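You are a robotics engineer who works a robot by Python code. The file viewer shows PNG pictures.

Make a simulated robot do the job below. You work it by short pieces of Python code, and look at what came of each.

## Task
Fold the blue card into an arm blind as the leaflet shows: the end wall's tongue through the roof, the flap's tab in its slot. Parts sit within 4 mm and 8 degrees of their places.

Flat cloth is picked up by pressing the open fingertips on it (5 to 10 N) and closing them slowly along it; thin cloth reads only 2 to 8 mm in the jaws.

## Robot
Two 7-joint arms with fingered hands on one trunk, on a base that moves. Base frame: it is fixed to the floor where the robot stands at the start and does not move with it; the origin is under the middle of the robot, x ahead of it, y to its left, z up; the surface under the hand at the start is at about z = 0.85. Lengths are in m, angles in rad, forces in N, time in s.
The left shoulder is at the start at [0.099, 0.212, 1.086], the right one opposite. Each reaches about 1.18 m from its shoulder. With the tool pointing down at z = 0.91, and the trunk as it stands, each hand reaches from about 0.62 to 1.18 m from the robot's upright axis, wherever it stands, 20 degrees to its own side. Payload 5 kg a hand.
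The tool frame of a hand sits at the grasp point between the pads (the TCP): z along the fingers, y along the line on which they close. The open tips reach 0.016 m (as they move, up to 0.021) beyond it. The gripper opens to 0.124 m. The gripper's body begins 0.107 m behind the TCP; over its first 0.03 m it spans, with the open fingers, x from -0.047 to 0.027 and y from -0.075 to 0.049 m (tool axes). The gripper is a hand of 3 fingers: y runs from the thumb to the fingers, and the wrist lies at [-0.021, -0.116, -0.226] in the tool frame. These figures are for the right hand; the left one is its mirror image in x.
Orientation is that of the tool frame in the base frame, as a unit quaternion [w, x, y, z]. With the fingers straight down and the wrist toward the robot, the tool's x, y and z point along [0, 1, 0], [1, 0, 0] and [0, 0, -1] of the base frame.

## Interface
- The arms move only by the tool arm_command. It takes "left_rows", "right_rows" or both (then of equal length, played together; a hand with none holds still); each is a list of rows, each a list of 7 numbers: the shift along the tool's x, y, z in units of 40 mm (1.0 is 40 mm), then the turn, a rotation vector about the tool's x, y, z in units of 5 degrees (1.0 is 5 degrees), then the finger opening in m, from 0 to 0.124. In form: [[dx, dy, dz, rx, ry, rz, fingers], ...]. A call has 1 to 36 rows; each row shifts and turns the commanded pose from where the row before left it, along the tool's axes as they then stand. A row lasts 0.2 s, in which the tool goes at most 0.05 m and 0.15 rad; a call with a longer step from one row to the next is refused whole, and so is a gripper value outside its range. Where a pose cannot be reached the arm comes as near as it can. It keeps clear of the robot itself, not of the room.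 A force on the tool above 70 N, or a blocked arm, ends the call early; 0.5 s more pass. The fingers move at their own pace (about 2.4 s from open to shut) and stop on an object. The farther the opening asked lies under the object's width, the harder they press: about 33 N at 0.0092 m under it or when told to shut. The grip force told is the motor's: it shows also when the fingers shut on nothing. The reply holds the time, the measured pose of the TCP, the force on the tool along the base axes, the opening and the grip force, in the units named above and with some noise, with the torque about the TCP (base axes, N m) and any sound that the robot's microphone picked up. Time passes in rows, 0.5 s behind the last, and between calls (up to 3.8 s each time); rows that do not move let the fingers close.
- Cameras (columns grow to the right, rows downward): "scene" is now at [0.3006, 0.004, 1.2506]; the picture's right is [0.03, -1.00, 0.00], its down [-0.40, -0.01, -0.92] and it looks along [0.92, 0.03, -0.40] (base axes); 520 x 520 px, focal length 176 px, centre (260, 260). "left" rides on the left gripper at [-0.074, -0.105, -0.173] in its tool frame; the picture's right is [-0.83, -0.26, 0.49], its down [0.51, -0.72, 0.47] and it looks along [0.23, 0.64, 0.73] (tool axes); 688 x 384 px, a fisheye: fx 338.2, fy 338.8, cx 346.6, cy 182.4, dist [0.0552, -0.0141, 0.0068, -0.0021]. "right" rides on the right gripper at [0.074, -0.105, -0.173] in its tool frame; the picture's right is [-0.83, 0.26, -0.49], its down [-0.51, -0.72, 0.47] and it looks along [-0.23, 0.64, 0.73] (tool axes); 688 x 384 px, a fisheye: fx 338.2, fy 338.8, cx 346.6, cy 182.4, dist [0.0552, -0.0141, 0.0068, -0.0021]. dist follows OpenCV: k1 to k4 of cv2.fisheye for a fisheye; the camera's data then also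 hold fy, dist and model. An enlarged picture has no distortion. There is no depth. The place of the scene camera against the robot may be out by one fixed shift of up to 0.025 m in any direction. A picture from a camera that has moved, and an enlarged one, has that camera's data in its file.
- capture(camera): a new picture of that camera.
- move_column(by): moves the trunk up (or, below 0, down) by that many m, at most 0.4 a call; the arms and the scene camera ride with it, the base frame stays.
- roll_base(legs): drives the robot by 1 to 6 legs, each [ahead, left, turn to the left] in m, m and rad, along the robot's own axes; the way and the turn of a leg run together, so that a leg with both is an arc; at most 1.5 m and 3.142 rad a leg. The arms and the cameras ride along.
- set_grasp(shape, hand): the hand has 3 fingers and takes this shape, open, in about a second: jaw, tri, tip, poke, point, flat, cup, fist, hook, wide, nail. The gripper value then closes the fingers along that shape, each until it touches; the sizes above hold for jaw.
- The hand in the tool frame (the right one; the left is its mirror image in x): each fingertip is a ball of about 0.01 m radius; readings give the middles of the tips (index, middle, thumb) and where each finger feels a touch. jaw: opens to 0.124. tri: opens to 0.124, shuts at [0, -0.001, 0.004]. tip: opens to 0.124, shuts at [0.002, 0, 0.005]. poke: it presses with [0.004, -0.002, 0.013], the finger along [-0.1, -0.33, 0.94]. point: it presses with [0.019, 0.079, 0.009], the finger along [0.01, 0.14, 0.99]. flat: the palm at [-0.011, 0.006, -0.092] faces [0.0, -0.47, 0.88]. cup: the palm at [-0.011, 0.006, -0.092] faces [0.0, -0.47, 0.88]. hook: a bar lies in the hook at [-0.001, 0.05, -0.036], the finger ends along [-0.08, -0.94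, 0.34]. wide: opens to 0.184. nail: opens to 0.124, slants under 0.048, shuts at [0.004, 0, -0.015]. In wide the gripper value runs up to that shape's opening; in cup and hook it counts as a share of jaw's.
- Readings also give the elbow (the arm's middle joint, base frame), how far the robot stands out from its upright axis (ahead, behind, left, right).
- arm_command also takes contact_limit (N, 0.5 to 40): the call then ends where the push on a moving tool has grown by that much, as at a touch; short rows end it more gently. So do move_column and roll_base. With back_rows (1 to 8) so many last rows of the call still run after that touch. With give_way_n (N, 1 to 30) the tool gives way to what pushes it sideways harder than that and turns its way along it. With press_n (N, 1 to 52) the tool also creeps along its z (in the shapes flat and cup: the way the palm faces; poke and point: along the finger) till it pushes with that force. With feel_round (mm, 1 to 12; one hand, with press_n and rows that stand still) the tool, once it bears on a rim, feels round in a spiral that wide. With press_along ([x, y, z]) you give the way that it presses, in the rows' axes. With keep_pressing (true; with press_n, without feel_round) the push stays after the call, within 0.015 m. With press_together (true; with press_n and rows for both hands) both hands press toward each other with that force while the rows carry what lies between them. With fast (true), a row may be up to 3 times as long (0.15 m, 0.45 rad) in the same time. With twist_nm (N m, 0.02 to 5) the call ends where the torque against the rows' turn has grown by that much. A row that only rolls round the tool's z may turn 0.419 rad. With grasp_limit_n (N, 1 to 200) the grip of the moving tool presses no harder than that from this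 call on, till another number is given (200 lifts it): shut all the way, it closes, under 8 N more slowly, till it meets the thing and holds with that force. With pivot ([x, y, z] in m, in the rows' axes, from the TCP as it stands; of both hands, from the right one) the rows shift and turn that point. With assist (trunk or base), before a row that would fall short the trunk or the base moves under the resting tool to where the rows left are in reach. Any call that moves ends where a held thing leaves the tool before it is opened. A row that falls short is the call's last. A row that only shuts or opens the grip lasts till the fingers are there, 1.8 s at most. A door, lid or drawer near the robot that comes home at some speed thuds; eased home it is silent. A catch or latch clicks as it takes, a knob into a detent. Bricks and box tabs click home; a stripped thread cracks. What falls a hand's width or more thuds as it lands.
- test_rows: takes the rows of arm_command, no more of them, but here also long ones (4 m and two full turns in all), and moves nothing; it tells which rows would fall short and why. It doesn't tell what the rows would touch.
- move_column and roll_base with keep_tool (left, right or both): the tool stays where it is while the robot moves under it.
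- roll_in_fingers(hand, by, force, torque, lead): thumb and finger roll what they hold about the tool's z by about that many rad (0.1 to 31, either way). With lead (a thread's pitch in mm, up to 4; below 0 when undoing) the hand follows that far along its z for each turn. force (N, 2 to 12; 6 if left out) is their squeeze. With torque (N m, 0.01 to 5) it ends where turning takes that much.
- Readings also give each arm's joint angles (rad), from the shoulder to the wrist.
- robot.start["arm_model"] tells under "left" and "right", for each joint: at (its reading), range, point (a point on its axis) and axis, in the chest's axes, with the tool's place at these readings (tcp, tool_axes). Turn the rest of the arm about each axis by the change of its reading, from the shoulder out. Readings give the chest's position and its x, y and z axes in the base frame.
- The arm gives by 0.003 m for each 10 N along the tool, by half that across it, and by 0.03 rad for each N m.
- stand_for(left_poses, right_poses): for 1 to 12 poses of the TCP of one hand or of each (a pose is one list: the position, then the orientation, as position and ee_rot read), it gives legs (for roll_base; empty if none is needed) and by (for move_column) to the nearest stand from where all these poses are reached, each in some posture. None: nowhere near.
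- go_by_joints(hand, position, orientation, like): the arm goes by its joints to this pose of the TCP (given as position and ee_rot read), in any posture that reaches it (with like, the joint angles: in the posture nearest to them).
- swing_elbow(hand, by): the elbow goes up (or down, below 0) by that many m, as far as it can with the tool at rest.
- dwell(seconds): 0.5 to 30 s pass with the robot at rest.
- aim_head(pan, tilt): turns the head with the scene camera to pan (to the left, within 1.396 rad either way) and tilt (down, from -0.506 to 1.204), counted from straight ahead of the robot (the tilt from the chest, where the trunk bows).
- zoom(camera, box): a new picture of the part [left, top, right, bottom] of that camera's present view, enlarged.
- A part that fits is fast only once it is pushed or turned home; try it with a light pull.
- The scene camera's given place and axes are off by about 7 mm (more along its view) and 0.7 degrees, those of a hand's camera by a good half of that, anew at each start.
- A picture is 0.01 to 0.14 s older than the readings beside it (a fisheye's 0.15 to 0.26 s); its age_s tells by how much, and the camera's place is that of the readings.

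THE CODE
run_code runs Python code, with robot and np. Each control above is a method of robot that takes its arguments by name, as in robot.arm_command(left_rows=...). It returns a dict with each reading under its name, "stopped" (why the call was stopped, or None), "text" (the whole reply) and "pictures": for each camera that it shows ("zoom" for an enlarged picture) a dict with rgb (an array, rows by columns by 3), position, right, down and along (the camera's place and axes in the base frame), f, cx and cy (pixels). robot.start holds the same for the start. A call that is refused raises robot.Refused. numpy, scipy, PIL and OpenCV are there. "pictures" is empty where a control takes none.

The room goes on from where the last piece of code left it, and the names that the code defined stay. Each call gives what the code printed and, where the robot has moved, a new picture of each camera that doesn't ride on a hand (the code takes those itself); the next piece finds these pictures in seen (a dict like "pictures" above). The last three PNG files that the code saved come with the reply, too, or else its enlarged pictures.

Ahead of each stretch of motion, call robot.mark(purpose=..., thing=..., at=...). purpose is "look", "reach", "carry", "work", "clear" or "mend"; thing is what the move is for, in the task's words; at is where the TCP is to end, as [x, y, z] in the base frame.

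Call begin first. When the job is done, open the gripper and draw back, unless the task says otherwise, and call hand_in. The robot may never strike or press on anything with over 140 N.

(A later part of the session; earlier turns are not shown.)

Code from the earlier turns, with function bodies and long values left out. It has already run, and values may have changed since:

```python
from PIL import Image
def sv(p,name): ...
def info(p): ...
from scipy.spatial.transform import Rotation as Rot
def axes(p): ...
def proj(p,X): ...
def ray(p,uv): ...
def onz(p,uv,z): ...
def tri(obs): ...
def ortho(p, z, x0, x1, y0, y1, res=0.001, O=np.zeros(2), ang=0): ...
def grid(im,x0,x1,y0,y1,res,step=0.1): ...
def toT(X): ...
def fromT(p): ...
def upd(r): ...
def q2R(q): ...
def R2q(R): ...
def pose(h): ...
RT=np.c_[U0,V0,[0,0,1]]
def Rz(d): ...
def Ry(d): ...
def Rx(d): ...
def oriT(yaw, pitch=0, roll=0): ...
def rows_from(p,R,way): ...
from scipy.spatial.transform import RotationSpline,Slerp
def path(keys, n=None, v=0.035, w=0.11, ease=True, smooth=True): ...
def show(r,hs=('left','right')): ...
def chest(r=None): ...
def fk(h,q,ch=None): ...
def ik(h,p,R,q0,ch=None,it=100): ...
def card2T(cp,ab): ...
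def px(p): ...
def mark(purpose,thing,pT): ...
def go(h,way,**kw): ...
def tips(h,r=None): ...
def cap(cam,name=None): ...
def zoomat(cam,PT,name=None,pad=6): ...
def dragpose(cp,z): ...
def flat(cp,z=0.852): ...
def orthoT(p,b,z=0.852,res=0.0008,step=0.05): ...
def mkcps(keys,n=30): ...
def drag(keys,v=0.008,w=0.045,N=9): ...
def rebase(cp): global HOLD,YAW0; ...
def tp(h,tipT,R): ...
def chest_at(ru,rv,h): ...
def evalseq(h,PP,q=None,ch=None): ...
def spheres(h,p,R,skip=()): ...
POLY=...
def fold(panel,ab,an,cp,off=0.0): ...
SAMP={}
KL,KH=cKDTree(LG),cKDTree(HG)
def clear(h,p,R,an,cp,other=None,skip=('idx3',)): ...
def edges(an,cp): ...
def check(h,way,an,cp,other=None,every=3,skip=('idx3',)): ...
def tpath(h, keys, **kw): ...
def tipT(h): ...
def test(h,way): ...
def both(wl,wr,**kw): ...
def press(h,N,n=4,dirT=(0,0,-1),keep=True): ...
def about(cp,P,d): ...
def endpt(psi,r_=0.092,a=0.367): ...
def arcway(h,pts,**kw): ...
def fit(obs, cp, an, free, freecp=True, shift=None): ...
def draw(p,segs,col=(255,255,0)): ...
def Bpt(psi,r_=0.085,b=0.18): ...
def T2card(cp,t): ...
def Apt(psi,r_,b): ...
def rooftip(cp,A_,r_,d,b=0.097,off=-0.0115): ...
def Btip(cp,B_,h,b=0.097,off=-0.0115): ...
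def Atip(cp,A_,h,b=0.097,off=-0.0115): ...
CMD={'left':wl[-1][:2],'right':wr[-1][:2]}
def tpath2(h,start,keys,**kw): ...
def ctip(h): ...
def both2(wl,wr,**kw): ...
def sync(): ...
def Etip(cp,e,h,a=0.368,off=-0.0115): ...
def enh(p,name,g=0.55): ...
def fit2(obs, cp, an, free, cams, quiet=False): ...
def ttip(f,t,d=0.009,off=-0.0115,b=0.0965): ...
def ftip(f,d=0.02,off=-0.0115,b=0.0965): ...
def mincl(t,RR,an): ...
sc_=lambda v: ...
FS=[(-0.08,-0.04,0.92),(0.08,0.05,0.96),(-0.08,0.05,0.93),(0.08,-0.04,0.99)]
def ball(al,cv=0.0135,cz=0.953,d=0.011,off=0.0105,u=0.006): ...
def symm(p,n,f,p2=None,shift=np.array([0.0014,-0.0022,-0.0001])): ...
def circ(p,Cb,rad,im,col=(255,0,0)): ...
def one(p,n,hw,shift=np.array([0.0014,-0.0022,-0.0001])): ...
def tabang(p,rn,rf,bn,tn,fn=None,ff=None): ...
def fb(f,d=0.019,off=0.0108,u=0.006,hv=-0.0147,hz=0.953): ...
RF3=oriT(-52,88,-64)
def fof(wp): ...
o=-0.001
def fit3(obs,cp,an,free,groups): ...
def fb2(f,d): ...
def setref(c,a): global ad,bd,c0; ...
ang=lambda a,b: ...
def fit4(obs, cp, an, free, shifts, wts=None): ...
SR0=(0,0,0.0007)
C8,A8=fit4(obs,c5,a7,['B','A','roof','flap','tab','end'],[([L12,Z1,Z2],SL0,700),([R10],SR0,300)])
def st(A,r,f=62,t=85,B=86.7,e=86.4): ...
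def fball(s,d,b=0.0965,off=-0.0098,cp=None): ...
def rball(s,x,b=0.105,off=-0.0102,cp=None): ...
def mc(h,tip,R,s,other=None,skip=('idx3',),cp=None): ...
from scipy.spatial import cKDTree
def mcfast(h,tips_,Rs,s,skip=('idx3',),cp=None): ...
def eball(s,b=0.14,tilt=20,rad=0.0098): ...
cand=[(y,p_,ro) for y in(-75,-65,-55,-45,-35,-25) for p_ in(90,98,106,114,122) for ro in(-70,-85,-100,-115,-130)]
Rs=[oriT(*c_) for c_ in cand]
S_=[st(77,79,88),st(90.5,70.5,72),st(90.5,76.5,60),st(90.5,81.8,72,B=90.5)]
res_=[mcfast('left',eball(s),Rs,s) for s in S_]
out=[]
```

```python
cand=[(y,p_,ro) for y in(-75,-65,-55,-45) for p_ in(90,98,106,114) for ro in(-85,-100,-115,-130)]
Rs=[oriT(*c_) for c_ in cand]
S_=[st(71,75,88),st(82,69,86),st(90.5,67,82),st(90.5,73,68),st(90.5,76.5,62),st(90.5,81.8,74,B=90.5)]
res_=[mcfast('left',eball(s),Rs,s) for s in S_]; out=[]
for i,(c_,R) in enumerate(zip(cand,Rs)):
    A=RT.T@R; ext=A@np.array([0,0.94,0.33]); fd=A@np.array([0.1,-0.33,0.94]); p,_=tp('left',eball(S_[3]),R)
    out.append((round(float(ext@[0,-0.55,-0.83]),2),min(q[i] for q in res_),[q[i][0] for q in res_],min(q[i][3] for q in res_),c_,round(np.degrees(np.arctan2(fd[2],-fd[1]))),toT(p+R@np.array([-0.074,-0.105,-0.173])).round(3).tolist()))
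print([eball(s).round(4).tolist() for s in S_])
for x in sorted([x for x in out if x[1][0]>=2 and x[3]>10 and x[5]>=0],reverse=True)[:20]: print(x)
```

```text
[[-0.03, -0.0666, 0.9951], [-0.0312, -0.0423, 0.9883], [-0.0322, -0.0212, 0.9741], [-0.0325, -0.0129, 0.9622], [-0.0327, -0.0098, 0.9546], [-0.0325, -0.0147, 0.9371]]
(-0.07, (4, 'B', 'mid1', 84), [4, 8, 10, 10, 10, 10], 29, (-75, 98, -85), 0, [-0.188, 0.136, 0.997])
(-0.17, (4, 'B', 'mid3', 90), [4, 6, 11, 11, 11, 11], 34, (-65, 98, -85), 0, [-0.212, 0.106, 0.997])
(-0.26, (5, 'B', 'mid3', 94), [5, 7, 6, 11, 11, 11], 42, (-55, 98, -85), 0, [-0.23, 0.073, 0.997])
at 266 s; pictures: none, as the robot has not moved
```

```python
cand=[(y,p_,ro) for y in(-70,-60,-50) for p_ in(82,90,98,106,114) for ro in(-70,-85,-100,-115,-130)]
Rs=[oriT(*c_) for c_ in cand]
tl_=[-5,0,5,10,15,10]
res_=[mcfast('left',eball(s,tilt=t_),Rs,s) for s,t_ in zip(S_,tl_)]
for i,(c_,R) in enumerate(zip(cand,Rs)):
    A=RT.T@R; ext=A@np.array([0,0.94,0.33]); fd=A@np.array([0.1,-0.33,0.94]); p,_=tp('left',eball(S_[3]),R)
    if c_[0] in(-70,-60): print(c_,'el',round(np.degrees(np.arctan2(fd[2],-fd[1]))),'ext',ext[1:].round(2),[f"{q[i][0]}{q[i][1][0]}{q[i][2]}" for q in res_],min(q[i][3] for q in res_),'camz',toT(p+R@np.array([-0.074,-0.105,-0.173])).round(2).tolist())
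```

```text
(-70, 82, -70) el -20 ext [-0.05  0.27] ['12Bth1', '11fidx2', '10fidx2', '9fidx2', '8fidx2', '9fidx2'] 40 camz [-0.21, 0.11, 1.02]
(-70, 82, -85) el -15 ext [0.   0.04] ['13fidx2', '12fidx2', '11fidx2', '10fidx2', '9fidx2', '10fidx2'] 34 camz [-0.2, 0.11, 1.05]
(-70, 82, -100) el -10 ext [ 0.03 -0.21] ['13Bmid2', '13fidx2', '12fidx2', '11fidx2', '10fidx2', '11fidx2'] 33 camz [-0.18, 0.11, 1.07]
(-70, 82, -115) el -5 ext [ 0.04 -0.44] ['7Bmid1', '14fidx2', '13fidx2', '13fidx2', '12fidx2', '13fidx2'] 36 camz [-0.15, 0.11, 1.09]
(-70, 82, -130) el 0 ext [ 0.02 -0.64] ['2Bmid1', '15Bmid2', '15fidx2', '14fidx2', '13fidx2', '14fidx2'] 37 camz [-0.12, 0.12, 1.11]
(-70, 90, -70) el -12 ext [-0.01  0.32] ['4Bth1', '6Bth1', '11fidx2', '10fidx2', '9fidx2', '10fidx2'] 50 camz [-0.21, 0.11, 0.99]
(-70, 90, -85) el -7 ext [0.01 0.08] ['10Bmid2', '13fidx2', '12fidx2', '11fidx2', '10fidx2', '11fidx2'] 48 camz [-0.2, 0.12, 1.02]
(-70, 90, -100) el -2 ext [ 0.01 -0.16] ['6Bmid1', '13Bmid2', '13fidx2', '13fidx2', '12fidx2', '13fidx2'] 38 camz [-0.18, 0.12, 1.05]
(-70, 90, -115) el 3 ext [-0.02 -0.4 ] ['-1Bmid1', '11Bmid2', '15fidx2', '14fidx2', '13fidx2', '14fidx2'] 30 camz [-0.16, 0.13, 1.07]
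(-70, 90, -130) el 8 ext [-0.06 -0.6 ] ['-5Bmid1', '9Bmid2', '16fidx2', '15fidx2', '14fidx2', '15fidx2'] 25 camz [-0.13, 0.14, 1.08]
(-70, 98, -70) el -4 ext [0.04 0.36] ['-4Bth1', '0Bth1', '12fidx2', '11fidx2', '11fidx2', '12fidx2'] 32 camz [-0.21, 0.11, 0.97]
(-70, 98, -85) el 0 ext [0.02 0.13] ['5Bmid3', '9Bth1', '13fidx2', '12fidx2', '12fidx2', '13fidx2'] 31 camz [-0.2, 0.12, 1.0]
(-70, 98, -100) el 5 ext [-0.01 -0.12] ['-2Bmid1', '8Bmid2', '14fidx2', '14fidx2', '13fidx2', '14fidx2'] 27 camz [-0.18, 0.13, 1.02]
(-70, 98, -115) el 10 ext [-0.07 -0.35] ['-8Bmid1', '5Bmid2', '16fidx2', '15fidx2', '14fidx2', '15fidx2'] 23 camz [-0.16, 0.14, 1.04]
(-70, 98, -130) el 15 ext [-0.14 -0.55] ['-11Bmid1', '4Bmid2', '14Bidx2', '16fidx2', '15fidx2', '16fidx2'] 20 camz [-0.13, 0.16, 1.06]
(-70, 106, -70) el 3 ext [0.09 0.4 ] ['-11Bth1', '-7Bth1', '13Bth1', '13fidx2', '12fidx2', '13fidx2'] 16 camz [-0.21, 0.11, 0.94]
(-70, 106, -85) el 8 ext [0.04 0.17] ['-3Bmid3', '2Bth1', '14fidx2', '14fidx2', '13fidx2', '14fidx2'] 15 camz [-0.2, 0.12, 0.97]
(-70, 106, -100) el 13 ext [-0.02 -0.07] ['-9Bmid1', '3Bmid2', '15fidx2', '15fidx2', '14fidx2', '15fidx2'] 11 camz [-0.19, 0.14, 1.0]
(-70, 106, -115) el 18 ext [-0.11 -0.29] ['-13Bmid1', '0Bmid2', '14Bidx2', '16fidx2', '15fidx2', '16fidx2'] 7 camz [-0.16, 0.15, 1.02]
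(-70, 106, -130) el 23 ext [-0.21 -0.49] ['-11Bmid1', '-1Bmid2', '12Bidx2', '17fidx2', '16fidx2', '17fidx2'] 5 camz [-0.14, 0.17, 1.03]
(-70, 114, -70) el 11 ext [0.14 0.43] ['-14Bth1', '-11Bth1', '9Bth1', '14fidx2', '13fidx2', '14fidx2'] 1 camz [-0.21, 0.11, 0.92]
(-70, 114, -85) el 15 ext [0.07 0.21] ['-8Bmid1', '-4Bth1', '13Bth1', '15fidx2', '14fidx2', '15fidx2'] -1 camz [-0.2, 0.12, 0.94]
(-70, 114, -100) el 20 ext [-0.03 -0.01] ['-12Bmid1', '-2Bmid2', '14Bidx2', '16fidx2', '15fidx2', '16fidx2'] -5 camz [-0.19, 0.14, 0.97]
(-70, 114, -115) el 25 ext [-0.14 -0.23] ['-14Bmid1', '-4Bmid2', '11Bidx2', '17fidx2', '16fidx2', '17fidx2'] -8 camz [-0.17, 0.16, 0.99]
(-70, 114, -130) el 30 ext [-0.27 -0.42] ['-12Bmid1', '-6Bmid2', '9Bidx2', '16Bidx2', '17fidx2', '18fidx2'] -9 camz [-0.14, 0.17, 1.0]
(-60, 82, -70) el -20 ext [0.12 0.27] ['12fidx2', '9Bth1', '10fidx2', '9fidx2', '9fidx2', '10fidx2'] 66 camz [-0.23, 0.07, 1.02]
(-60, 82, -85) el -15 ext [0.18 0.04] ['13fidx2', '12fidx2', '12fidx2', '11fidx2', '10fidx2', '11fidx2'] 62 camz [-0.21, 0.08, 1.05]
(-60, 82, -100) el -10 ext [ 0.2  -0.21] ['13Bmid2', '14fidx2', '13fidx2', '12fidx2', '11fidx2', '12fidx2'] 53 camz [-0.19, 0.08, 1.07]
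(-60, 82, -115) el -5 ext [ 0.19 -0.44] ['7Bmid1', '14Bmid2', '14fidx2', '13fidx2', '12fidx2', '13fidx2'] 46 camz [-0.17, 0.09, 1.09]
(-60, 82, -130) el 0 ext [ 0.15 -0.64] ['1Bmid1', '12Bmid2', '15fidx2', '14fidx2', '13fidx2', '14fidx2'] 42 camz [-0.14, 0.11, 1.11]
(-60, 90, -70) el -12 ext [0.16 0.32] ['9Bth1', '2Bth1', '11Bth1', '11fidx2', '10fidx2', '11fidx2'] 58 camz [-0.23, 0.08, 0.99]
(-60, 90, -85) el -8 ext [0.18 0.08] ['10Bmid2', '13Bth1', '13fidx2', '12fidx2', '11fidx2', '12fidx2'] 53 camz [-0.22, 0.08, 1.02]
(-60, 90, -100) el -2 ext [ 0.18 -0.16] ['6Bmid2', '12Bmid2', '14fidx2', '13fidx2', '12fidx2', '13fidx2'] 46 camz [-0.2, 0.09, 1.05]
(-60, 90, -115) el 3 ext [ 0.14 -0.4 ] ['0Bmid1', '9Bmid2', '15fidx2', '14fidx2', '13fidx2', '14fidx2'] 39 camz [-0.18, 0.11, 1.07]
(-60, 90, -130) el 8 ext [ 0.07 -0.6 ] ['-6Bmid1', '7Bmid2', '16fidx2', '15fidx2', '14fidx2', '15fidx2'] 35 camz [-0.15, 0.12, 1.08]
(-60, 98, -70) el -4 ext [0.2  0.36] ['2Bth1', '-4Bth1', '8Bth1', '12fidx2', '11fidx2', '12fidx2'] 42 camz [-0.23, 0.08, 0.97]
(-60, 98, -85) el 0 ext [0.2  0.13] ['4Bmid3', '6Bth1', '11Bth1', '13fidx2', '12fidx2', '13fidx2'] 37 camz [-0.22, 0.09, 1.0]
(-60, 98, -100) el 5 ext [ 0.16 -0.12] ['-1Bmid2', '7Bmid2', '15fidx2', '14fidx2', '13fidx2', '14fidx2'] 33 camz [-0.21, 0.1, 1.02]
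(-60, 98, -115) el 10 ext [ 0.1  -0.35] ['-7Bmid1', '4Bmid2', '16fidx2', '15fidx2', '14fidx2', '15fidx2'] 28 camz [-0.19, 0.12, 1.04]
(-60, 98, -130) el 16 ext [ 0.   -0.55] ['-12Bmid1', '1Bmid2', '14Bidx2', '16fidx2', '16fidx2', '16fidx2'] 26 camz [-0.16, 0.14, 1.06]
(-60, 106, -70) el 4 ext [0.24 0.4 ] ['-4Bmid3', '-10Bth1', '4Bth1', '12Bth1', '12fidx2', '13fidx2'] 26 camz [-0.23, 0.08, 0.94]
(-60, 106, -85) el 8 ext [0.21 0.17] ['-3Bmid3', '0Bth1', '7Bth1', '14fidx2', '13fidx2', '14fidx2'] 21 camz [-0.22, 0.09, 0.97]
(-60, 106, -100) el 13 ext [ 0.15 -0.07] ['-7Bmid2', '2Bmid2', '13Bth1', '15fidx2', '14fidx2', '15fidx2'] 18 camz [-0.21, 0.11, 1.0]
(-60, 106, -115) el 18 ext [ 0.06 -0.29] ['-12Bmid1', '-1Bmid2', '14Bidx2', '16fidx2', '16fidx2', '16fidx2'] 15 camz [-0.19, 0.13, 1.02]
(-60, 106, -130) el 23 ext [-0.06 -0.49] ['-11Bmid1', '-4Bmid2', '12Bidx2', '17fidx2', '17fidx2', '17fidx2'] 15 camz [-0.17, 0.14, 1.03]
(-60, 114, -70) el 11 ext [0.29 0.43] ['-6Bmid3', '-13Bth1', '0Bth1', '8Bth1', '10Bth1', '10Bth1'] 11 camz [-0.23, 0.08, 0.92]
(-60, 114, -85) el 16 ext [0.24 0.21] ['-6Bmid2', '-6Bth1', '5Bth1', '12Bth1', '14Bth1', '15Bth1'] 7 camz [-0.22, 0.09, 0.94]
(-60, 114, -100) el 20 ext [ 0.14 -0.01] ['-12Bmid1', '-2Bmid2', '10Bth1', '16fidx2', '16fidx2', '16fidx2'] 3 camz [-0.21, 0.11, 0.97]
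(-60, 114, -115) el 25 ext [ 0.02 -0.23] ['-13Bmid1', '-6Bmid2', '12Bidx2', '17fidx2', '17fidx2', '17fidx2'] 2 camz [-0.19, 0.13, 0.99]
(-60, 114, -130) el 31 ext [-0.11 -0.42] ['-12Bmid1', '-8Bmid2', '10Bidx2', '17Bidx2', '18fidx2', '18fidx2'] 3 camz [-0.17, 0.15, 1.0]
at 266 s; pictures: none, as the robot has not moved
```

```python
RR2=oriT(80,42); RI=oriT(-58,44,-83); BR=0.112; BL=0.112
sync()
s0=st(70.2,74); n0=np.array([0,-np.sin(np.radians(36)),np.cos(np.radians(36))])
kr=[(rball(s0,0.05,BR)+0.035*n0+[0,0.012,0.01],RR2),(rball(s0,0.05,BR)+0.004*n0,RR2)]
kl=[(np.array([-0.006,0.012,0.965]),Slerp([0,1],Rot.from_matrix([RF3,RI]))([0.5]).as_matrix()[0]),(np.array([-0.004,-0.002,0.978]),RI)]
wl=tpath2('left',CMD['left'],kl,v=0.02,w=0.11); wr=tpath2('right',CMD['right'],kr,n=len(wl))
print(len(wl)); check('right',wr,s0,C8,other=pose('left'),every=3); check('left',wl,s0,C8,other=pose('right'),every=3)
t_=robot.test_rows(left_rows=rows_from(*CMD['left'],wl),right_rows=rows_from(*CMD['right'],wr))['text']; print(t_[:200])
if t_.startswith('every row'):
    mark('mend','the roof',kr[-1][0])
    r=both2(wl,wr)
    kr=[(rball(st(A_,r_),x_,BR),RR2) for A_,r_,x_ in[(70.2,74,0.05),(72.5,81,0.0485),(74.5,88,0.047),(76,95.3,0.0455)]]
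    wr=tpath2('right',CMD['right'],kr,n=8)
    mark('mend','the roof',kr[-1][0])
    r=both2(None,wr,contact_limit=7)
    BX=[(-0.1,-0.02,0.92),(-0.1,-0.17,0.97),(0.1,-0.02,0.92),(0.1,-0.06,0.99),(-0.06,0.0,0.95)]
    L14=zoomat('left',BX); enh(L14,'L14.png',0.6)
    R11=zoomat('right',[(-0.1,-0.19,0.95),(-0.1,0.0,0.955),(-0.1,-0.165,0.85),(0.0,0.02,0.955)]); enh(R11,'R11.png',0.6)
    S10=zoomat('scene',FS); enh(S10,'S10.png',0.6)
```

```text
10
9 [ 0.003 -0.166  0.988] {'A': (41, 'th1'), 'roof': (25, 'idx2')}
0 [-0.006  0.02   0.94 ] {'B': (40, 'th1')}
3 [-0.006  0.014  0.96 ] {'B': (33, 'th1'), 'end': (40, 'th1')}
6 [-0.005  0.006  0.973] {'B': (38, 'th1')}
9 [-0.004 -0.002  0.978] {'B': (42, 'idx2')}
every row is in reach
left fingertips at the last pose, as now bent (base frame): [[0.648, 0.146, 0.977], [0.654, 0.199, 1.008], [0.648, 0.181, 1.018]]
right fingertips at the last pose, as now bent (
t 268.3 stopped: None
left T [-0.008   0.0019  0.9773] F_T [-0.2718  1.2232  0.6   ] gap 0.0 elbowT [-0.6427  0.1273  1.1265] q [1.304, 1.025, -1.101, 1.915, 1.365, -0.557, 0.777]
right T [ 0.0051 -0.1708  0.9907] F_T [-0.1982 -0.8371  0.4   ] gap 0.0001 elbowT [ 0.1149 -0.8223  1.1691] q [1.525, 1.056, -1.613, 2.304, -0.353, -0.548, 1.576]
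  | left joints allow a turn about the tool's z of: [0.175, -2.443]
  | right joints allow a turn about the tool's z of: [2.094, -4.887]
  | stops so far: 1
left meas-cmd [ 0.0003 -0.0011 -0.0002] tip [-0.0044 -0.0027  0.9777] 
right meas-cmd [-0.001  -0.0009  0.0004] tip [ 0.0012 -0.1663  0.9879] 
t 270.3 stopped: None
left T [-0.0082  0.0017  0.977 ] F_T [-0.3947  0.4519 -0.6   ] gap 0.0 elbowT [-0.6427  0.1273  1.1265] q [1.304, 1.025, -1.101, 1.913, 1.368, -0.559, 0.773]
right T [ 0.0047 -0.1492  0.9708] F_T [-0.7721 -0.9401  2.5   ] gap 0.0001 elbowT [ 0.119  -0.8006  1.1498] q [1.487, 0.998, -1.599, 2.251, -0.379, -0.553, 1.576]
  | right_touch: [[0.0047, -0.0033, 0.0106], -, -]
  | right joints allow a turn about the tool's z of: [2.269, -5.061]
  | stops so far: 1
left meas-cmd [ 0.0001 -0.0013 -0.0005] tip [-0.0046 -0.0029  0.9774] 
right meas-cmd [-0.0005 -0.0004  0.0013] tip [ 0.0017 -0.1457  0.9686]
at 270 s; pictures: scene, L14.png, R11.png, S10.png
```

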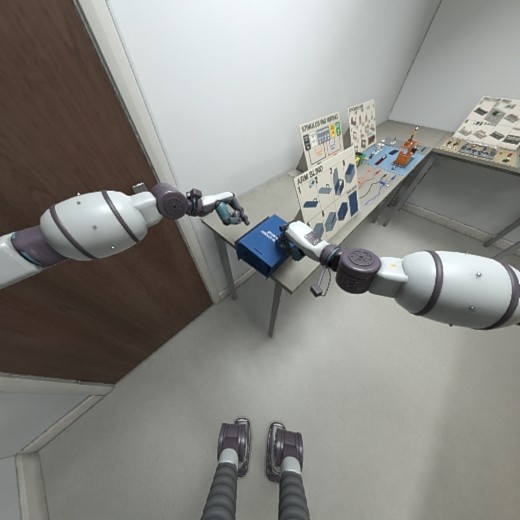

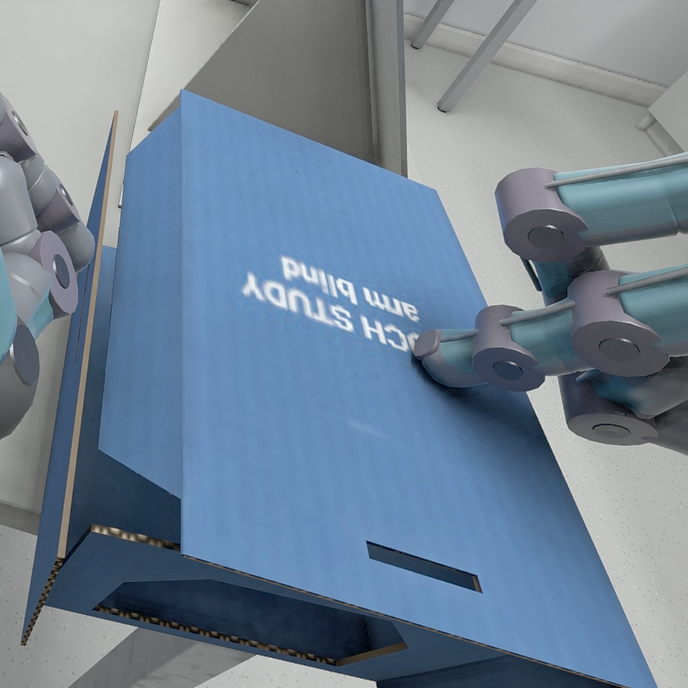

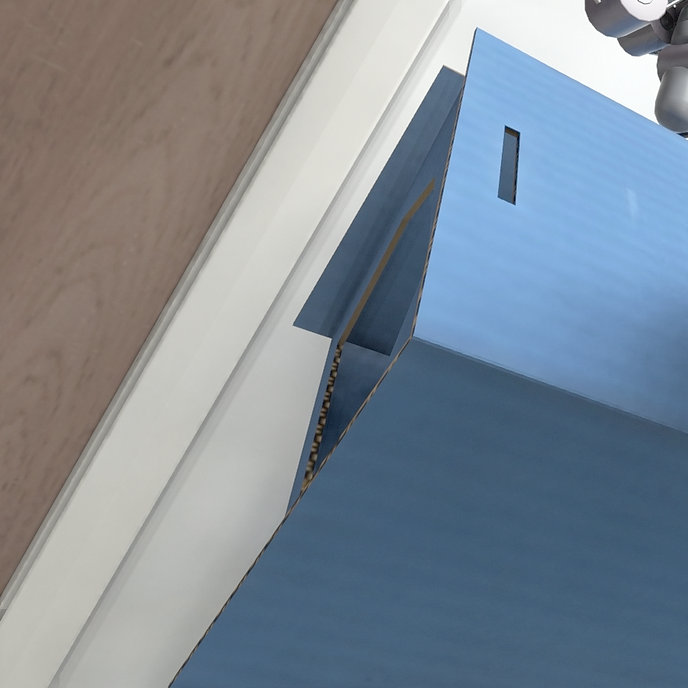

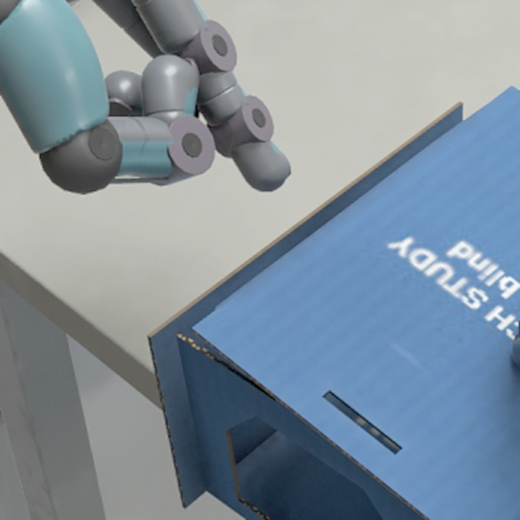

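```python
obs=[(L14,(181,553),'roof',(0,0.193),o),(L14,(181,89),'roof',(0,0),o),(L14,(437,188),'roof',(0.1425,0),o),(L14,(99,451),'flap',(-0.0285,0.1635),o),(L14,(128,153),'flap',(-0.0285,0.0295),o),(L14,(58,557),'B',(0.4865,0.193),o),(L14,(114,110),'B',(0.4865,0),o),(L14,(22,645),'B',(0.384,0.193),o),(L14,(90,531),'end',(0.383,0.281),o),
(R11,(477,28),'roof',(0,0.193),o),(R11,(413,337),'roof',(0.1425,0.193),o),(R11,(444,66),'B',(0.4865,0.193),o),(R11,(293,324),'B',(0.384,0.193),o)]
C9,A9=fit4(obs,C8,st(76,95),['B','A','roof','flap','end'],[([L14],(0,0,0),150),([R11],SR0,300)])
im=np.ascontiguousarray(np.asarray(L14['rgb']).astype(np.uint8))
circ(L14,tips('right')[0],0.01,im); circ(L14,tips('left')[0],0.01,im); Image.fromarray(im).save('d2.png')
print('hinge',fold('roof',(0,BL),A9,C9),'Btop',fold('B',(0.4865,BL),A9,C9),'rball',rball(A9,0.0455,BR,cp=C9),toT(tips('right'))[0])
```

```text
cp [ 0.0136 -0.0939 92.6107] {'A': 77.9, 'roof': 93.0, 'flap': 61.0, 'tab': 85.0, 'B': 86.5, 'end': 87.0} dshift [[-0.6, 3.4, -1.7], [0.2, -0.8, 0.3]] res [0.7 0.5 0.9 0.3 0.6 0.2 0.7 0.3 0.2 0.2 0.8 0.2 0.6]
hinge [[-0.0041 -0.045   0.9738]] Btop [[-0.0053 -0.019   0.9533]] rball [ 0.0003 -0.1423  0.9685] [ 0.0017 -0.1457  0.9686]
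at 270 s; pictures: d2.png
```

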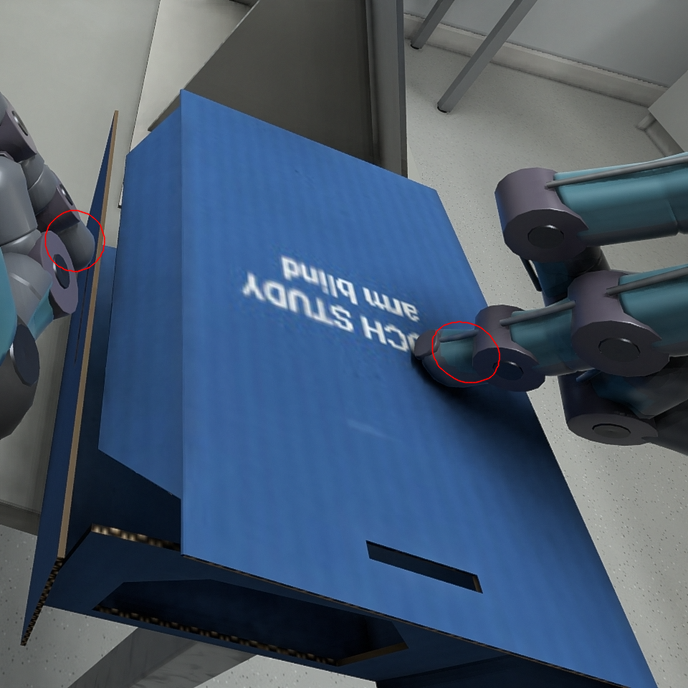

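```python
mark('mend','the roof',tipT('right'))
r=press('right',13,n=5); print(toT(tips('right'))[0])
sA=lambda f: st(77.5,93.8,f)
C8=C9
kl=[(fball(sA(61),0.021,BL,off=-0.016),RI)]+[(fball(sA(f),d,BL),RI) for f,d in[(63,0.022),(80,0.0215),(98,0.0205),(115,0.0195)]]
wl=tpath2('left',CMD['left'],kl,v=0.004)
print(len(wl))
mark('mend',"the flap's crease",kl[-1][0])
r=both2(wl+[wl[-1]]*2,None,contact_limit=12)
print(r['left_fingertips'])
L15=zoomat('left',BX); enh(L15,'L15.png',0.6)
L16=zoomat('left',[(-0.095,-0.015,0.94),(-0.095,-0.06,0.98),(0.0,-0.015,0.94),(0.0,-0.06,0.98)]); enh(L16,'L16.png',0.5)
S10=zoomat('scene',FS); enh(S10,'S10.png',0.6)
```

```text
t 271.8 stopped: None
right T [ 0.0028 -0.1504  0.9673] F_T [ 0.5437 -2.4463 13.6   ] gap 0.0001 elbowT [ 0.1196 -0.8033  1.1458] q [1.473, 0.998, -1.59, 2.248, -0.394, -0.55, 1.581]
  | left_mean force: [-0.13, 0.06, 0.21]
  | right_mean force: [-1.16, -1.7, 10.12]
  | right_touch: [[0.0042, -0.0006, 0.0095], -, -]
  | right joints allow a turn about the tool's z of: [2.269, -4.887]
  | stops so far: 1
[-0.0003 -0.145   0.9668]
14
t 275.6 stopped: None
left T [-0.0092 -0.0365  0.952 ] F_T [-1.5037  1.8732  0.    ] gap 0.0 elbowT [-0.6408  0.1171  1.1087] q [1.244, 1.0, -1.105, 1.965, 1.201, -0.541, 0.904]
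right T [ 0.0045 -0.1511  0.9694] F_T [-1.3114 -4.7308 12.3   ] gap 0.0001 elbowT [ 0.1165 -0.8034  1.1478] q [1.473, 1.0, -1.59, 2.248, -0.394, -0.548, 1.581]
  | left_mean force: [1.23, 2.16, 0.99]
  | left_touch: [[-0.0111, -0.0004, 0.0076], -, -]
  | right_mean force: [-2.6, -2.87, 11.58]
  | right_touch: [[0.0034, -0.0003, 0.01], -, -]
  | left joints allow a turn about the tool's z of: [0.175, -2.443]
  | stops so far: 1
left meas-cmd [-0.0006  0.      0.0013] tip [-0.0036 -0.0413  0.9515] [-0.4947  2.4359  0.99  ]
right meas-cmd [-0.0007 -0.0024 -0.0001] tip [ 0.0014 -0.1443  0.9683] [-0.0699 -3.872  11.58  ]
[[-0.0044, 0.0027, 0.0052], [0.0136, -0.0047, -0.0562], [-0.0096, -0.0041, -0.0497]]
at 276 s; pictures: scene, L15.png, L16.png, S10.png
```

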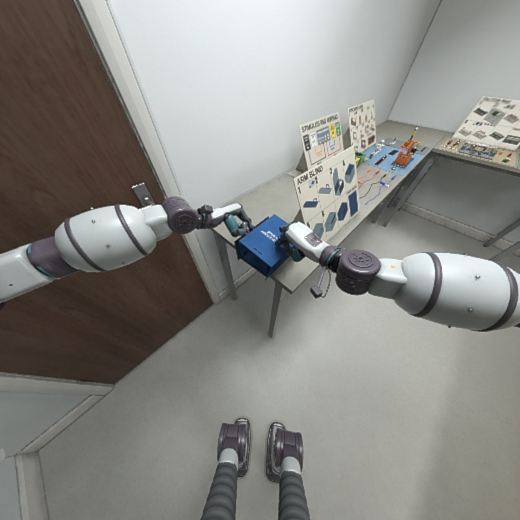

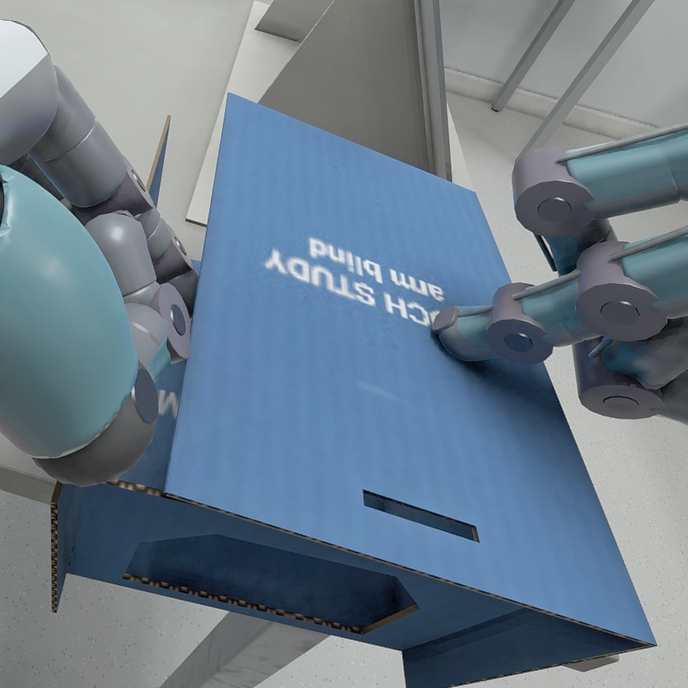

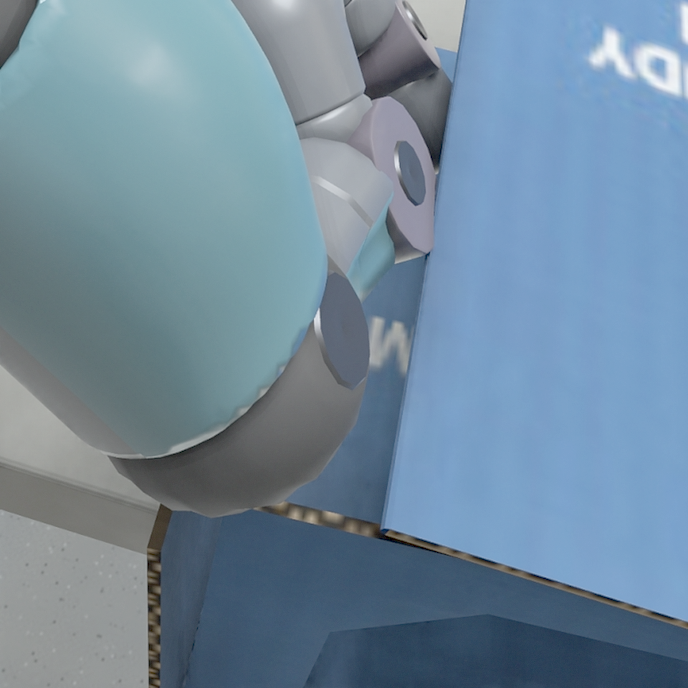

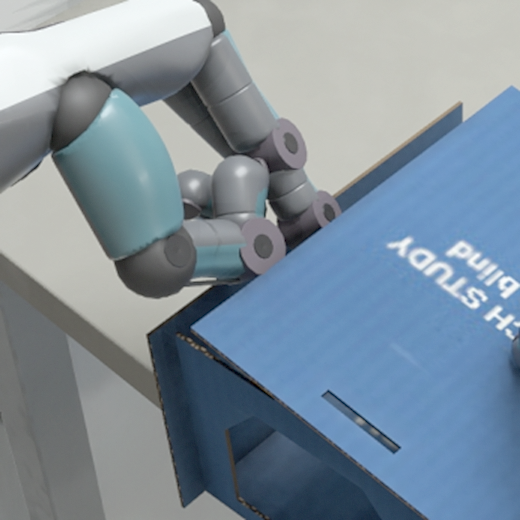

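```python
k=fball(sA(125),0.019,BL)
wl=tpath2('left',CMD['left'],[(k,RI)],n=3)
mark('mend',"the flap's crease",k)
r=both2(wl+[wl[-1]]*17,None,contact_limit=8)
print(r['left_fingertips'])
t=toT(tips('left'))[0]; dv,dz=t[1]+0.0457,t[2]-0.9732; print('flap rel',np.degrees(np.arctan2(-dz,dv)+np.arcsin(0.0093/np.hypot(dv,dz)))+8.7)
S10=zoomat('scene',FS); enh(S10,'S10.png',0.6)
kl=[(fball(sA(100),0.020,BL),RI),(fball(sA(75),0.020,BL),RI),(np.array([-0.005,-0.012,0.972]),RI),(np.array([-0.005,0.004,0.985]),RI)]
wl=tpath2('left',CMD['left'],kl,v=0.009)
mark('mend',"the flap's crease",kl[-1][0])
r=both2(wl+[wl[-1]]*2,None)
L17=zoomat('left',BX); enh(L17,'L17.png',0.6)
```

```text
t 279.9 stopped: None
left T [-0.0103 -0.0395  0.9509] F_T [-0.7116  4.1586  1.2   ] gap 0.0 elbowT [-0.6373  0.1227  1.1084] q [1.243, 0.998, -1.103, 1.97, 1.194, -0.543, 0.911]
right T [ 0.0048 -0.1516  0.969 ] F_T [ 0.8899 -4.6667 12.3   ] gap 0.0001 elbowT [ 0.1223 -0.8     1.1476] q [1.471, 1.0, -1.59, 2.248, -0.396, -0.55, 1.583]
  | left_mean force: [2.6, 3.87, -0.21]
  | left_touch: [[-0.0107, -0.0003, 0.0072], -, [-0.011, -0.0302, -0.0261]]
  | right_mean force: [-4.19, -3.54, 12.2]
  | right_touch: [[0.0043, 0.0005, 0.0096], -, -]
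  | left joints allow a turn about the tool's z of: [0.175, -2.443]
  | stops so far: 1
left meas-cmd [-0.0018  0.0006  0.0001] tip [-0.0062 -0.0435  0.9516] [-0.588   4.6251 -0.21  ]
right meas-cmd [-0.0004 -0.0028 -0.0005] tip [ 0.0017 -0.1447  0.9679] [-0.8265 -5.4226 12.2   ]
[[-0.0043, 0.0019, 0.0034], [0.0136, -0.0047, -0.0562], [-0.008, -0.0044, -0.0507]]
flap rel 118.32735413154406
t 282.8 stopped: None
left T [-0.0086  0.0087  0.9833] F_T [-0.5557 -0.8838 -1.    ] gap 0.0 elbowT [-0.6436  0.127   1.1249] q [1.299, 1.025, -1.079, 1.904, 1.395, -0.574, 0.747]
right T [ 0.0048 -0.1507  0.969 ] F_T [-0.4068 -2.8783 13.8   ] gap 0.0001 elbowT [ 0.1169 -0.8025  1.1481] q [1.47, 0.998, -1.588, 2.246, -0.396, -0.55, 1.583]
  | left_mean force: [0.02, 0.07, 0.0]
  | right_mean force: [-2.11, -2.38, 13.02]
  | right_touch: [[0.0042, 0.0013, 0.0103], -, -]
  | left joints allow a turn about the tool's z of: [3.316, -3.142]
  | stops so far: 1
left meas-cmd [ 0.0007 -0.0003 -0.0012] tip [-0.0044  0.0038  0.9844] [-0.031   0.0659  0.    ]
right meas-cmd [-0.0004 -0.0019 -0.0005] tip [ 0.0017 -0.1438  0.9679] [-0.0232 -3.1806 13.02  ]
at 283 s; pictures: scene, S10.png, L17.png
```

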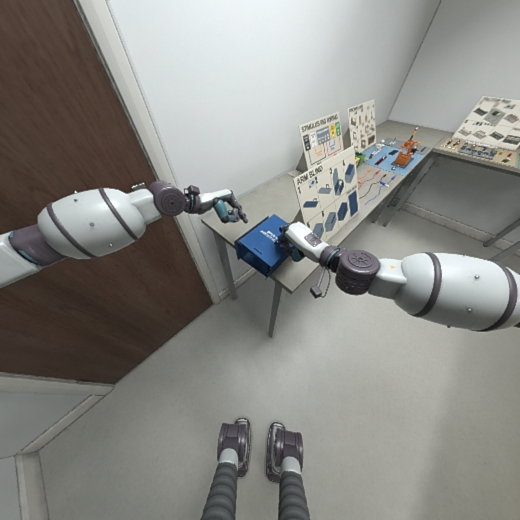

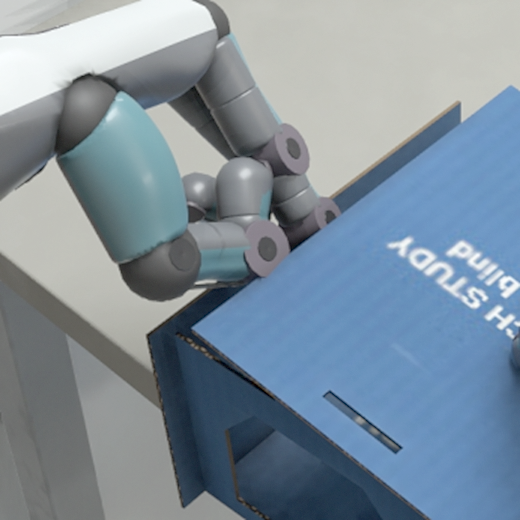

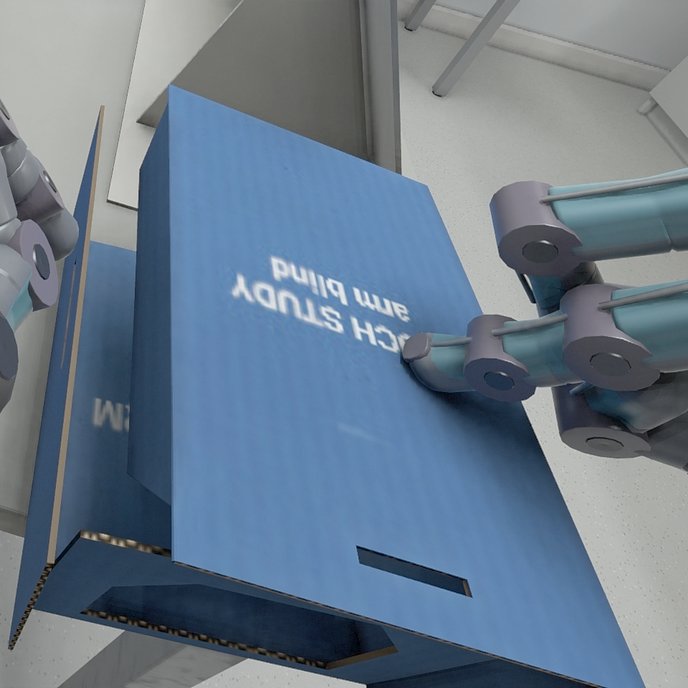

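```python
obs=[(L17,(172,560),'roof',(0,0.193),o),(L17,(169,85),'roof',(0,0),o),(L17,(427,184),'roof',(0.1425,0),o),(L17,(127,472),'flap',(-0.0285,0.1635),o),(L17,(139,170),'flap',(-0.0285,0.0295),o),(L17,(48,563),'B',(0.4865,0.193),o),(L17,(102,106),'B',(0.4865,0),o),(L17,(9,649),'B',(0.384,0.193),o),(L17,(80,532),'end',(0.383,0.281),o)]
C10,A10=fit4(obs,C9,st(77,94,80),['B','A','roof','flap','end'],[([L17],(-0.0006,0.0034,-0.0017),500)])
L18=zoomat('left',[(-0.095,-0.03,0.94),(-0.095,-0.05,0.98),(-0.04,-0.03,0.94),(-0.04,-0.05,0.98)]); enh(L18,'L18.png',0.45)
```

```text
cp [ 0.0153 -0.0902 92.7835] {'A': 77.7, 'roof': 93.5, 'flap': 91.8, 'tab': 85.0, 'B': 86.8, 'end': 87.5} dshift [[-0.0, -0.0, -0.9]] res [0.2 0.5 0.8 0.5 0.7 0.4 0.8 0.1 0. ]
at 283 s; pictures: L18.png
```

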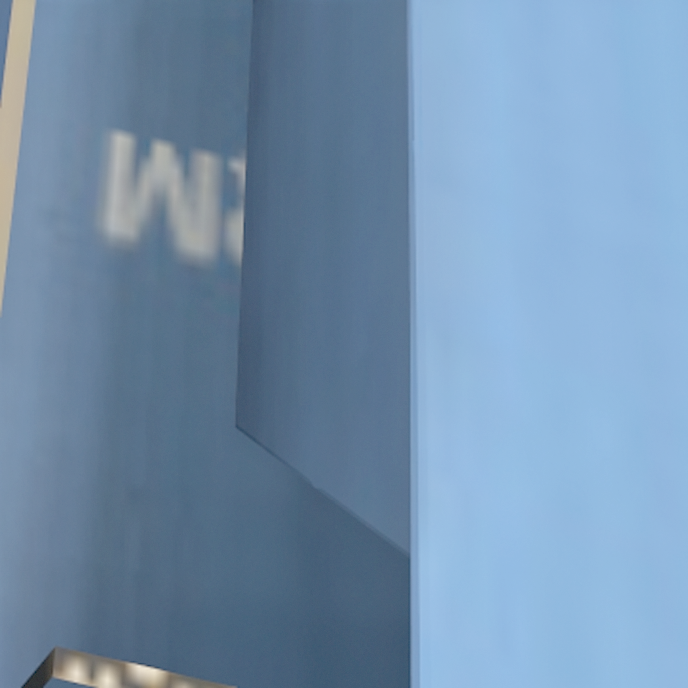

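```python
C8=np.array([0.0140,-0.0930,92.7]); RH1=oriT(-65,88,-100)
p_,R_=pose('right'); CMD['right']=(p_+RT@np.array([0,0.0012,-0.004]),R_)
kr=[(rball(st(A_,r_),x_,BR),RR2) for A_,r_,x_ in[(77,91,0.0435),(74.5,84,0.0455),(71.8,76,0.048)]]
sR=st(71.8,76,92)
kl=[(np.array([0.004,0.002,0.988]),Slerp([0,1],Rot.from_matrix([RI,RH1]))([0.6]).as_matrix()[0]),(np.array([0.009,-0.022,0.988]),RH1)]
wl=tpath2('left',CMD['left'],kl,v=0.012,w=0.1); wr=tpath2('right',CMD['right'],kr,n=7)
print(len(wl)); check('left',wl,sR,C8,other=pose('right'),every=3)
t_=robot.test_rows(left_rows=rows_from(*CMD['left'],wl))['text']; print(t_[:200])
if t_.startswith('every row'):
    mark('mend',"the flap's tab",kl[-1][0])
    r=both2(wl+[wl[-1]],wr)
    BY=[(-0.1,-0.02,0.94),(-0.1,-0.10,1.04),(0.1,-0.02,0.94),(0.1,-0.08,1.04),(-0.1,-0.19,0.95)]
    L19=zoomat('left',BY); enh(L19,'L19.png',0.55)
    R12=zoomat('right',[(-0.1,-0.19,0.95),(-0.1,0.0,0.955),(-0.1,-0.165,0.85),(0.0,-0.08,1.04),(-0.1,-0.08,1.04)]); enh(R12,'R12.png',0.6)
```

```text
10
6 [ 0.006 -0.003  0.988] {'B': (44, 'idx2')}
9 [ 0.009 -0.022  0.988] {'B': (28, 'mid2'), 'end': (42, 'th1')}
every row is in reach
left fingertips at the last pose, as now bent (base frame): [[0.644, 0.121, 0.987], [0.653, 0.182, 0.973], [0.654, 0.175, 0.993]]
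t 286.1 stopped: None
left T [ 0.0065 -0.0197  0.983 ] F_T [-0.4891  0.1039  0.    ] gap 0.0 elbowT [-0.6333  0.0716  1.014 ] q [0.958, 0.853, -0.78, 1.698, 2.297, -0.579, 0.319]
right T [ 0.0055 -0.1642  0.9823] F_T [-0.5358  0.4614  0.6   ] gap 0.0001 elbowT [ 0.1156 -0.814   1.1581] q [1.499, 1.037, -1.59, 2.292, -0.349, -0.562, 1.552]
  | left joints allow a turn about the tool's z of: [2.269, -2.967]
  | right joints allow a turn about the tool's z of: [1.92, -4.887]
  | stops so far: 1
left meas-cmd [ 0.0016 -0.0006 -0.0006] tip [ 0.0104 -0.0221  0.9877] 
right meas-cmd [ 0.0004  0.     -0.0024] tip [ 0.002  -0.1606  0.9799]
at 286 s; pictures: scene, L19.png, R12.png
```

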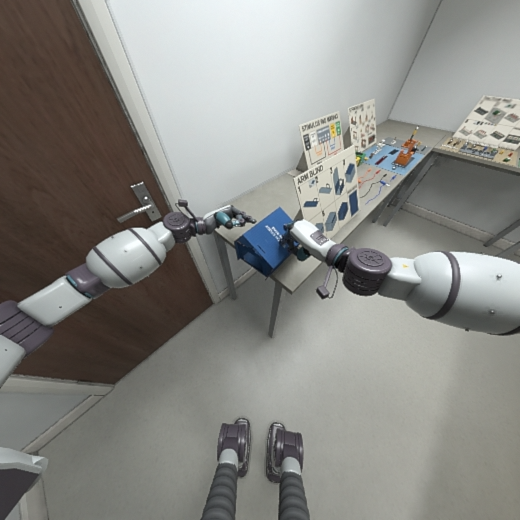

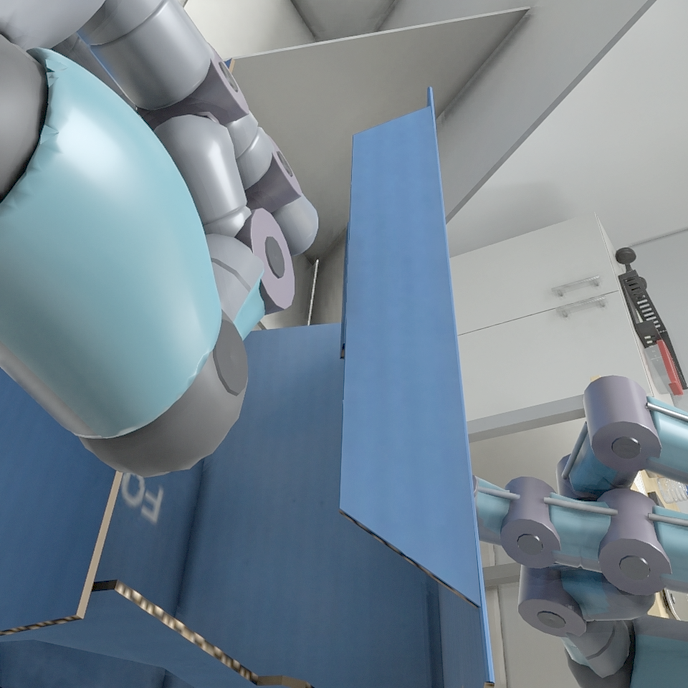

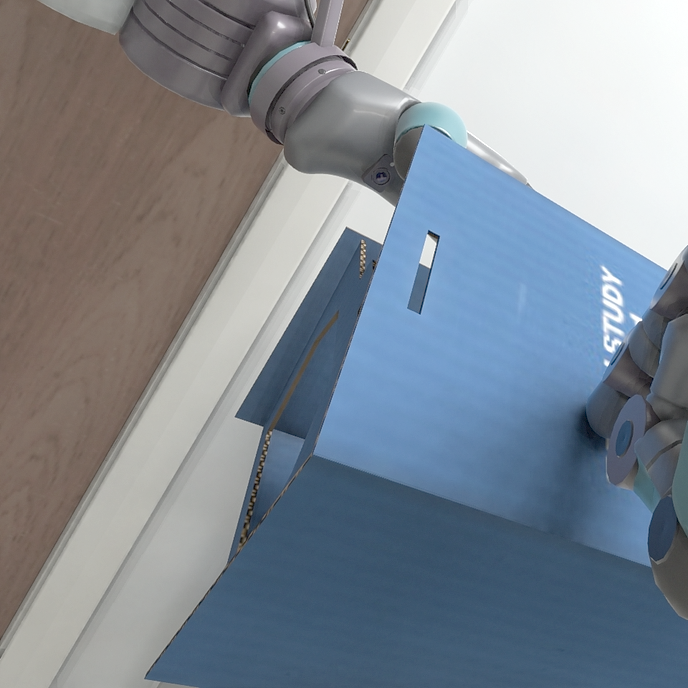

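```python
def lshift(p): return tuple(RT.T@(-0.0033*np.array(p['right'])+0.0005*np.array(p['down'])))
obs=[(L19,(489,682),'roof',(0,0.193),o),(L19,(429,87),'roof',(0,0),o),(L19,(340,511),'flap',(-0.0285,0.1635),o),(L19,(353,135),'flap',(-0.0285,0.0295),o),(L19,(77,617),'B',(0.4865,0.193),o),(L19,(118,580),'end',(0.383,0.281),o),(L19,(341,357),'tab',(-0.042,0.1143),o),
(R12,(427,125),'roof',(0,0.193),o),(R12,(315,456),'roof',(0.1425,0.193),o),(R12,(145,678),'A',(0.245,0.193),o),(R12,(347,227),'B',(0.4865,0.193),o),(R12,(235,416),'B',(0.384,0.193),o)]
print(lshift(L19))
C11,A11=fit4(obs,C8,st(73,78,92),['B','A','roof','flap','tab','end'],[([L19],lshift(L19),800),([R12],SR0,250)])
for n_,pn,ab in [('hinge','flap',(0,0.0965)),('edge','flap',(-0.0285,0.0965)),('tabtip','tab',(-0.042,0.0965)),('Btop','B',(0.4865,0.0965))]:
    print(n_,fold(pn,ab,A11,C11)[0])
print(rball(A11,0.048,BR,cp=C11),toT(tips('right'))[0],toT(tips('left'))[0])
im=np.ascontiguousarray(np.asarray(L19['rgb']).astype(np.uint8))
circ(L19,tips('left')[0]+RT@np.array(lshift(L19)),0.0095,im); Image.fromarray(im).save('d2.png')
```

```text
(np.float64(-0.0006648076909384717), np.float64(0.0013588190932456968), np.float64(-0.00297525))
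cp [ 0.0146 -0.0935 93.0873] {'A': 73.2, 'roof': 79.2, 'flap': 92.0, 'tab': 87.4, 'B': 86.5, 'end': 88.1} dshift [[0.0, -0.2, 0.6], [-0.5, 3.2, 0.9]] res [0.3 0.4 0.2 0.2 0.1 0.4 0.  0.9 0.4 0.9 0.1 0.8]
hinge [ 0.0132 -0.0663  1.0152]
edge [ 0.0125 -0.054   0.9895]
tabtip [ 0.0131 -0.0646  0.9827]
Btop [ 0.0106 -0.0179  0.9533]
[ 0.0025 -0.1555  0.9804] [ 0.002  -0.1606  0.9799] [ 0.0104 -0.0221  0.9877]
at 286 s; pictures: d2.png
```

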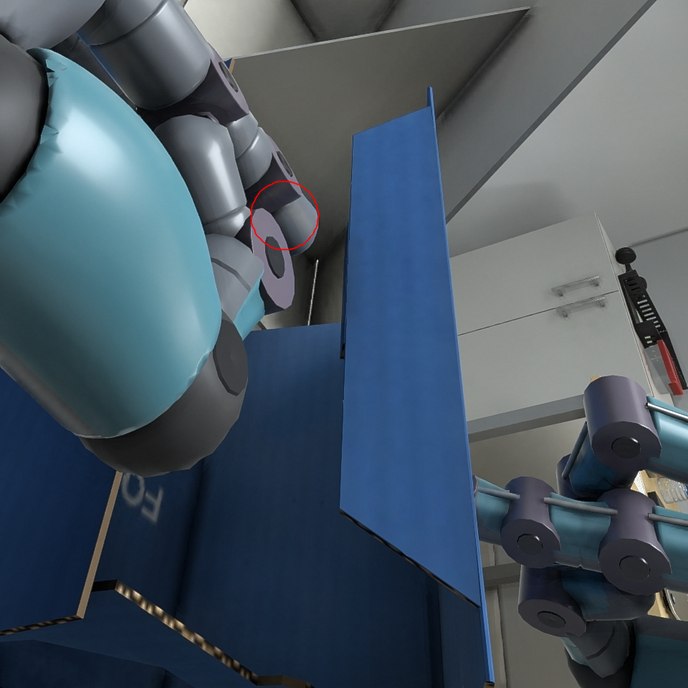

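```python
C8=C11.copy(); sync()
nr=lambda th: np.array([0,-np.sin(np.radians(th)),np.cos(np.radians(th))])
k_rest=rball(st(71.5,75.5),0.0435,BR); k_load=rball(st(74,70.5),0.044,BR)-0.0025*nr(35.5)
print(ctip('right'),k_rest,k_load)
sa=st(74,70.5,82); e=fold('flap',(-0.0285,0.0965),sa,C8)[0]; e0=fold('flap',(-0.0285,0.0965),st(71.5,75.5,92),C8)[0]
kb=e+np.array([0,-0.005,-0.0103+0.0015]); print(e0,e,kb)
kl=[(np.array([0.012,e0[1]+0.014,e0[2]-0.0145]),RH1),(np.array([0.012,e0[1]+0.002,e0[2]-0.0135]),RH1),(np.array([0.012,kb[1],kb[2]]),RH1)]
wl=tpath2('left',CMD['left'],kl,v=0.005); wr=tpath2('right',CMD['right'],[(k_rest,RR2)],n=3); wr=wr+[wr[-1]]*(len(wl)-7); wr+=tpath2('right',wr[-1][:2],[(k_load,RR2)],n=4)
print(len(wl),len(wr)); check('left',wl,st(71.5,75.5,92),C8,other=pose('right'),every=2)
```

```text
[ 0.0021 -0.1599  0.9802] [ 0.003  -0.1653  0.9804] [ 0.0028 -0.1606  0.9813]
[ 0.0129 -0.0614  1.0014] [ 0.0126 -0.0556  1.0116] [ 0.0126 -0.0606  1.0028]
12 12
0 [ 0.011 -0.025  0.987] {'B': (25, 'mid2'), 'end': (41, 'th1')}
2 [ 0.011 -0.034  0.987] {'B': (17, 'mid2'), 'flap': (39, 'th1'), 'tab': (42, 'idx2'), 'end': (36, 'th1')}
4 [ 0.012 -0.044  0.987] {'B': (9, 'mid2'), 'flap': (29, 'th1'), 'tab': (33, 'idx2'), 'end': (32, 'th1')}
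6 [ 0.012 -0.055  0.987] {'B': (2, 'mid2'), 'roof': (40, 'th1'), 'flap': (18, 'th1'), 'tab': (22, 'idx2'), 'end': (31, 'th1')}
8 [ 0.012 -0.06   0.989] {'B': (3, 'mid2'), 'roof': (34, 'th1'), 'flap': (13, 'th1'), 'tab': (17, 'idx2'), 'end': (32, 'th1')}
10 [ 0.012 -0.061  1.   ] {'B': (12, 'mid1'), 'roof': (30, 'th1'), 'flap': (13, 'th1'), 'tab': (14, 'idx2'), 'end': (41, 'th1')}
11 [ 0.012 -0.061  1.003] {'B': (15, 'mid1'), 'roof': (29, 'th1'), 'flap': (14, 'idx2'), 'tab': (14, 'idx2'), 'end': (44, 'th1')}
at 286 s; pictures: none, as the robot has not moved
```

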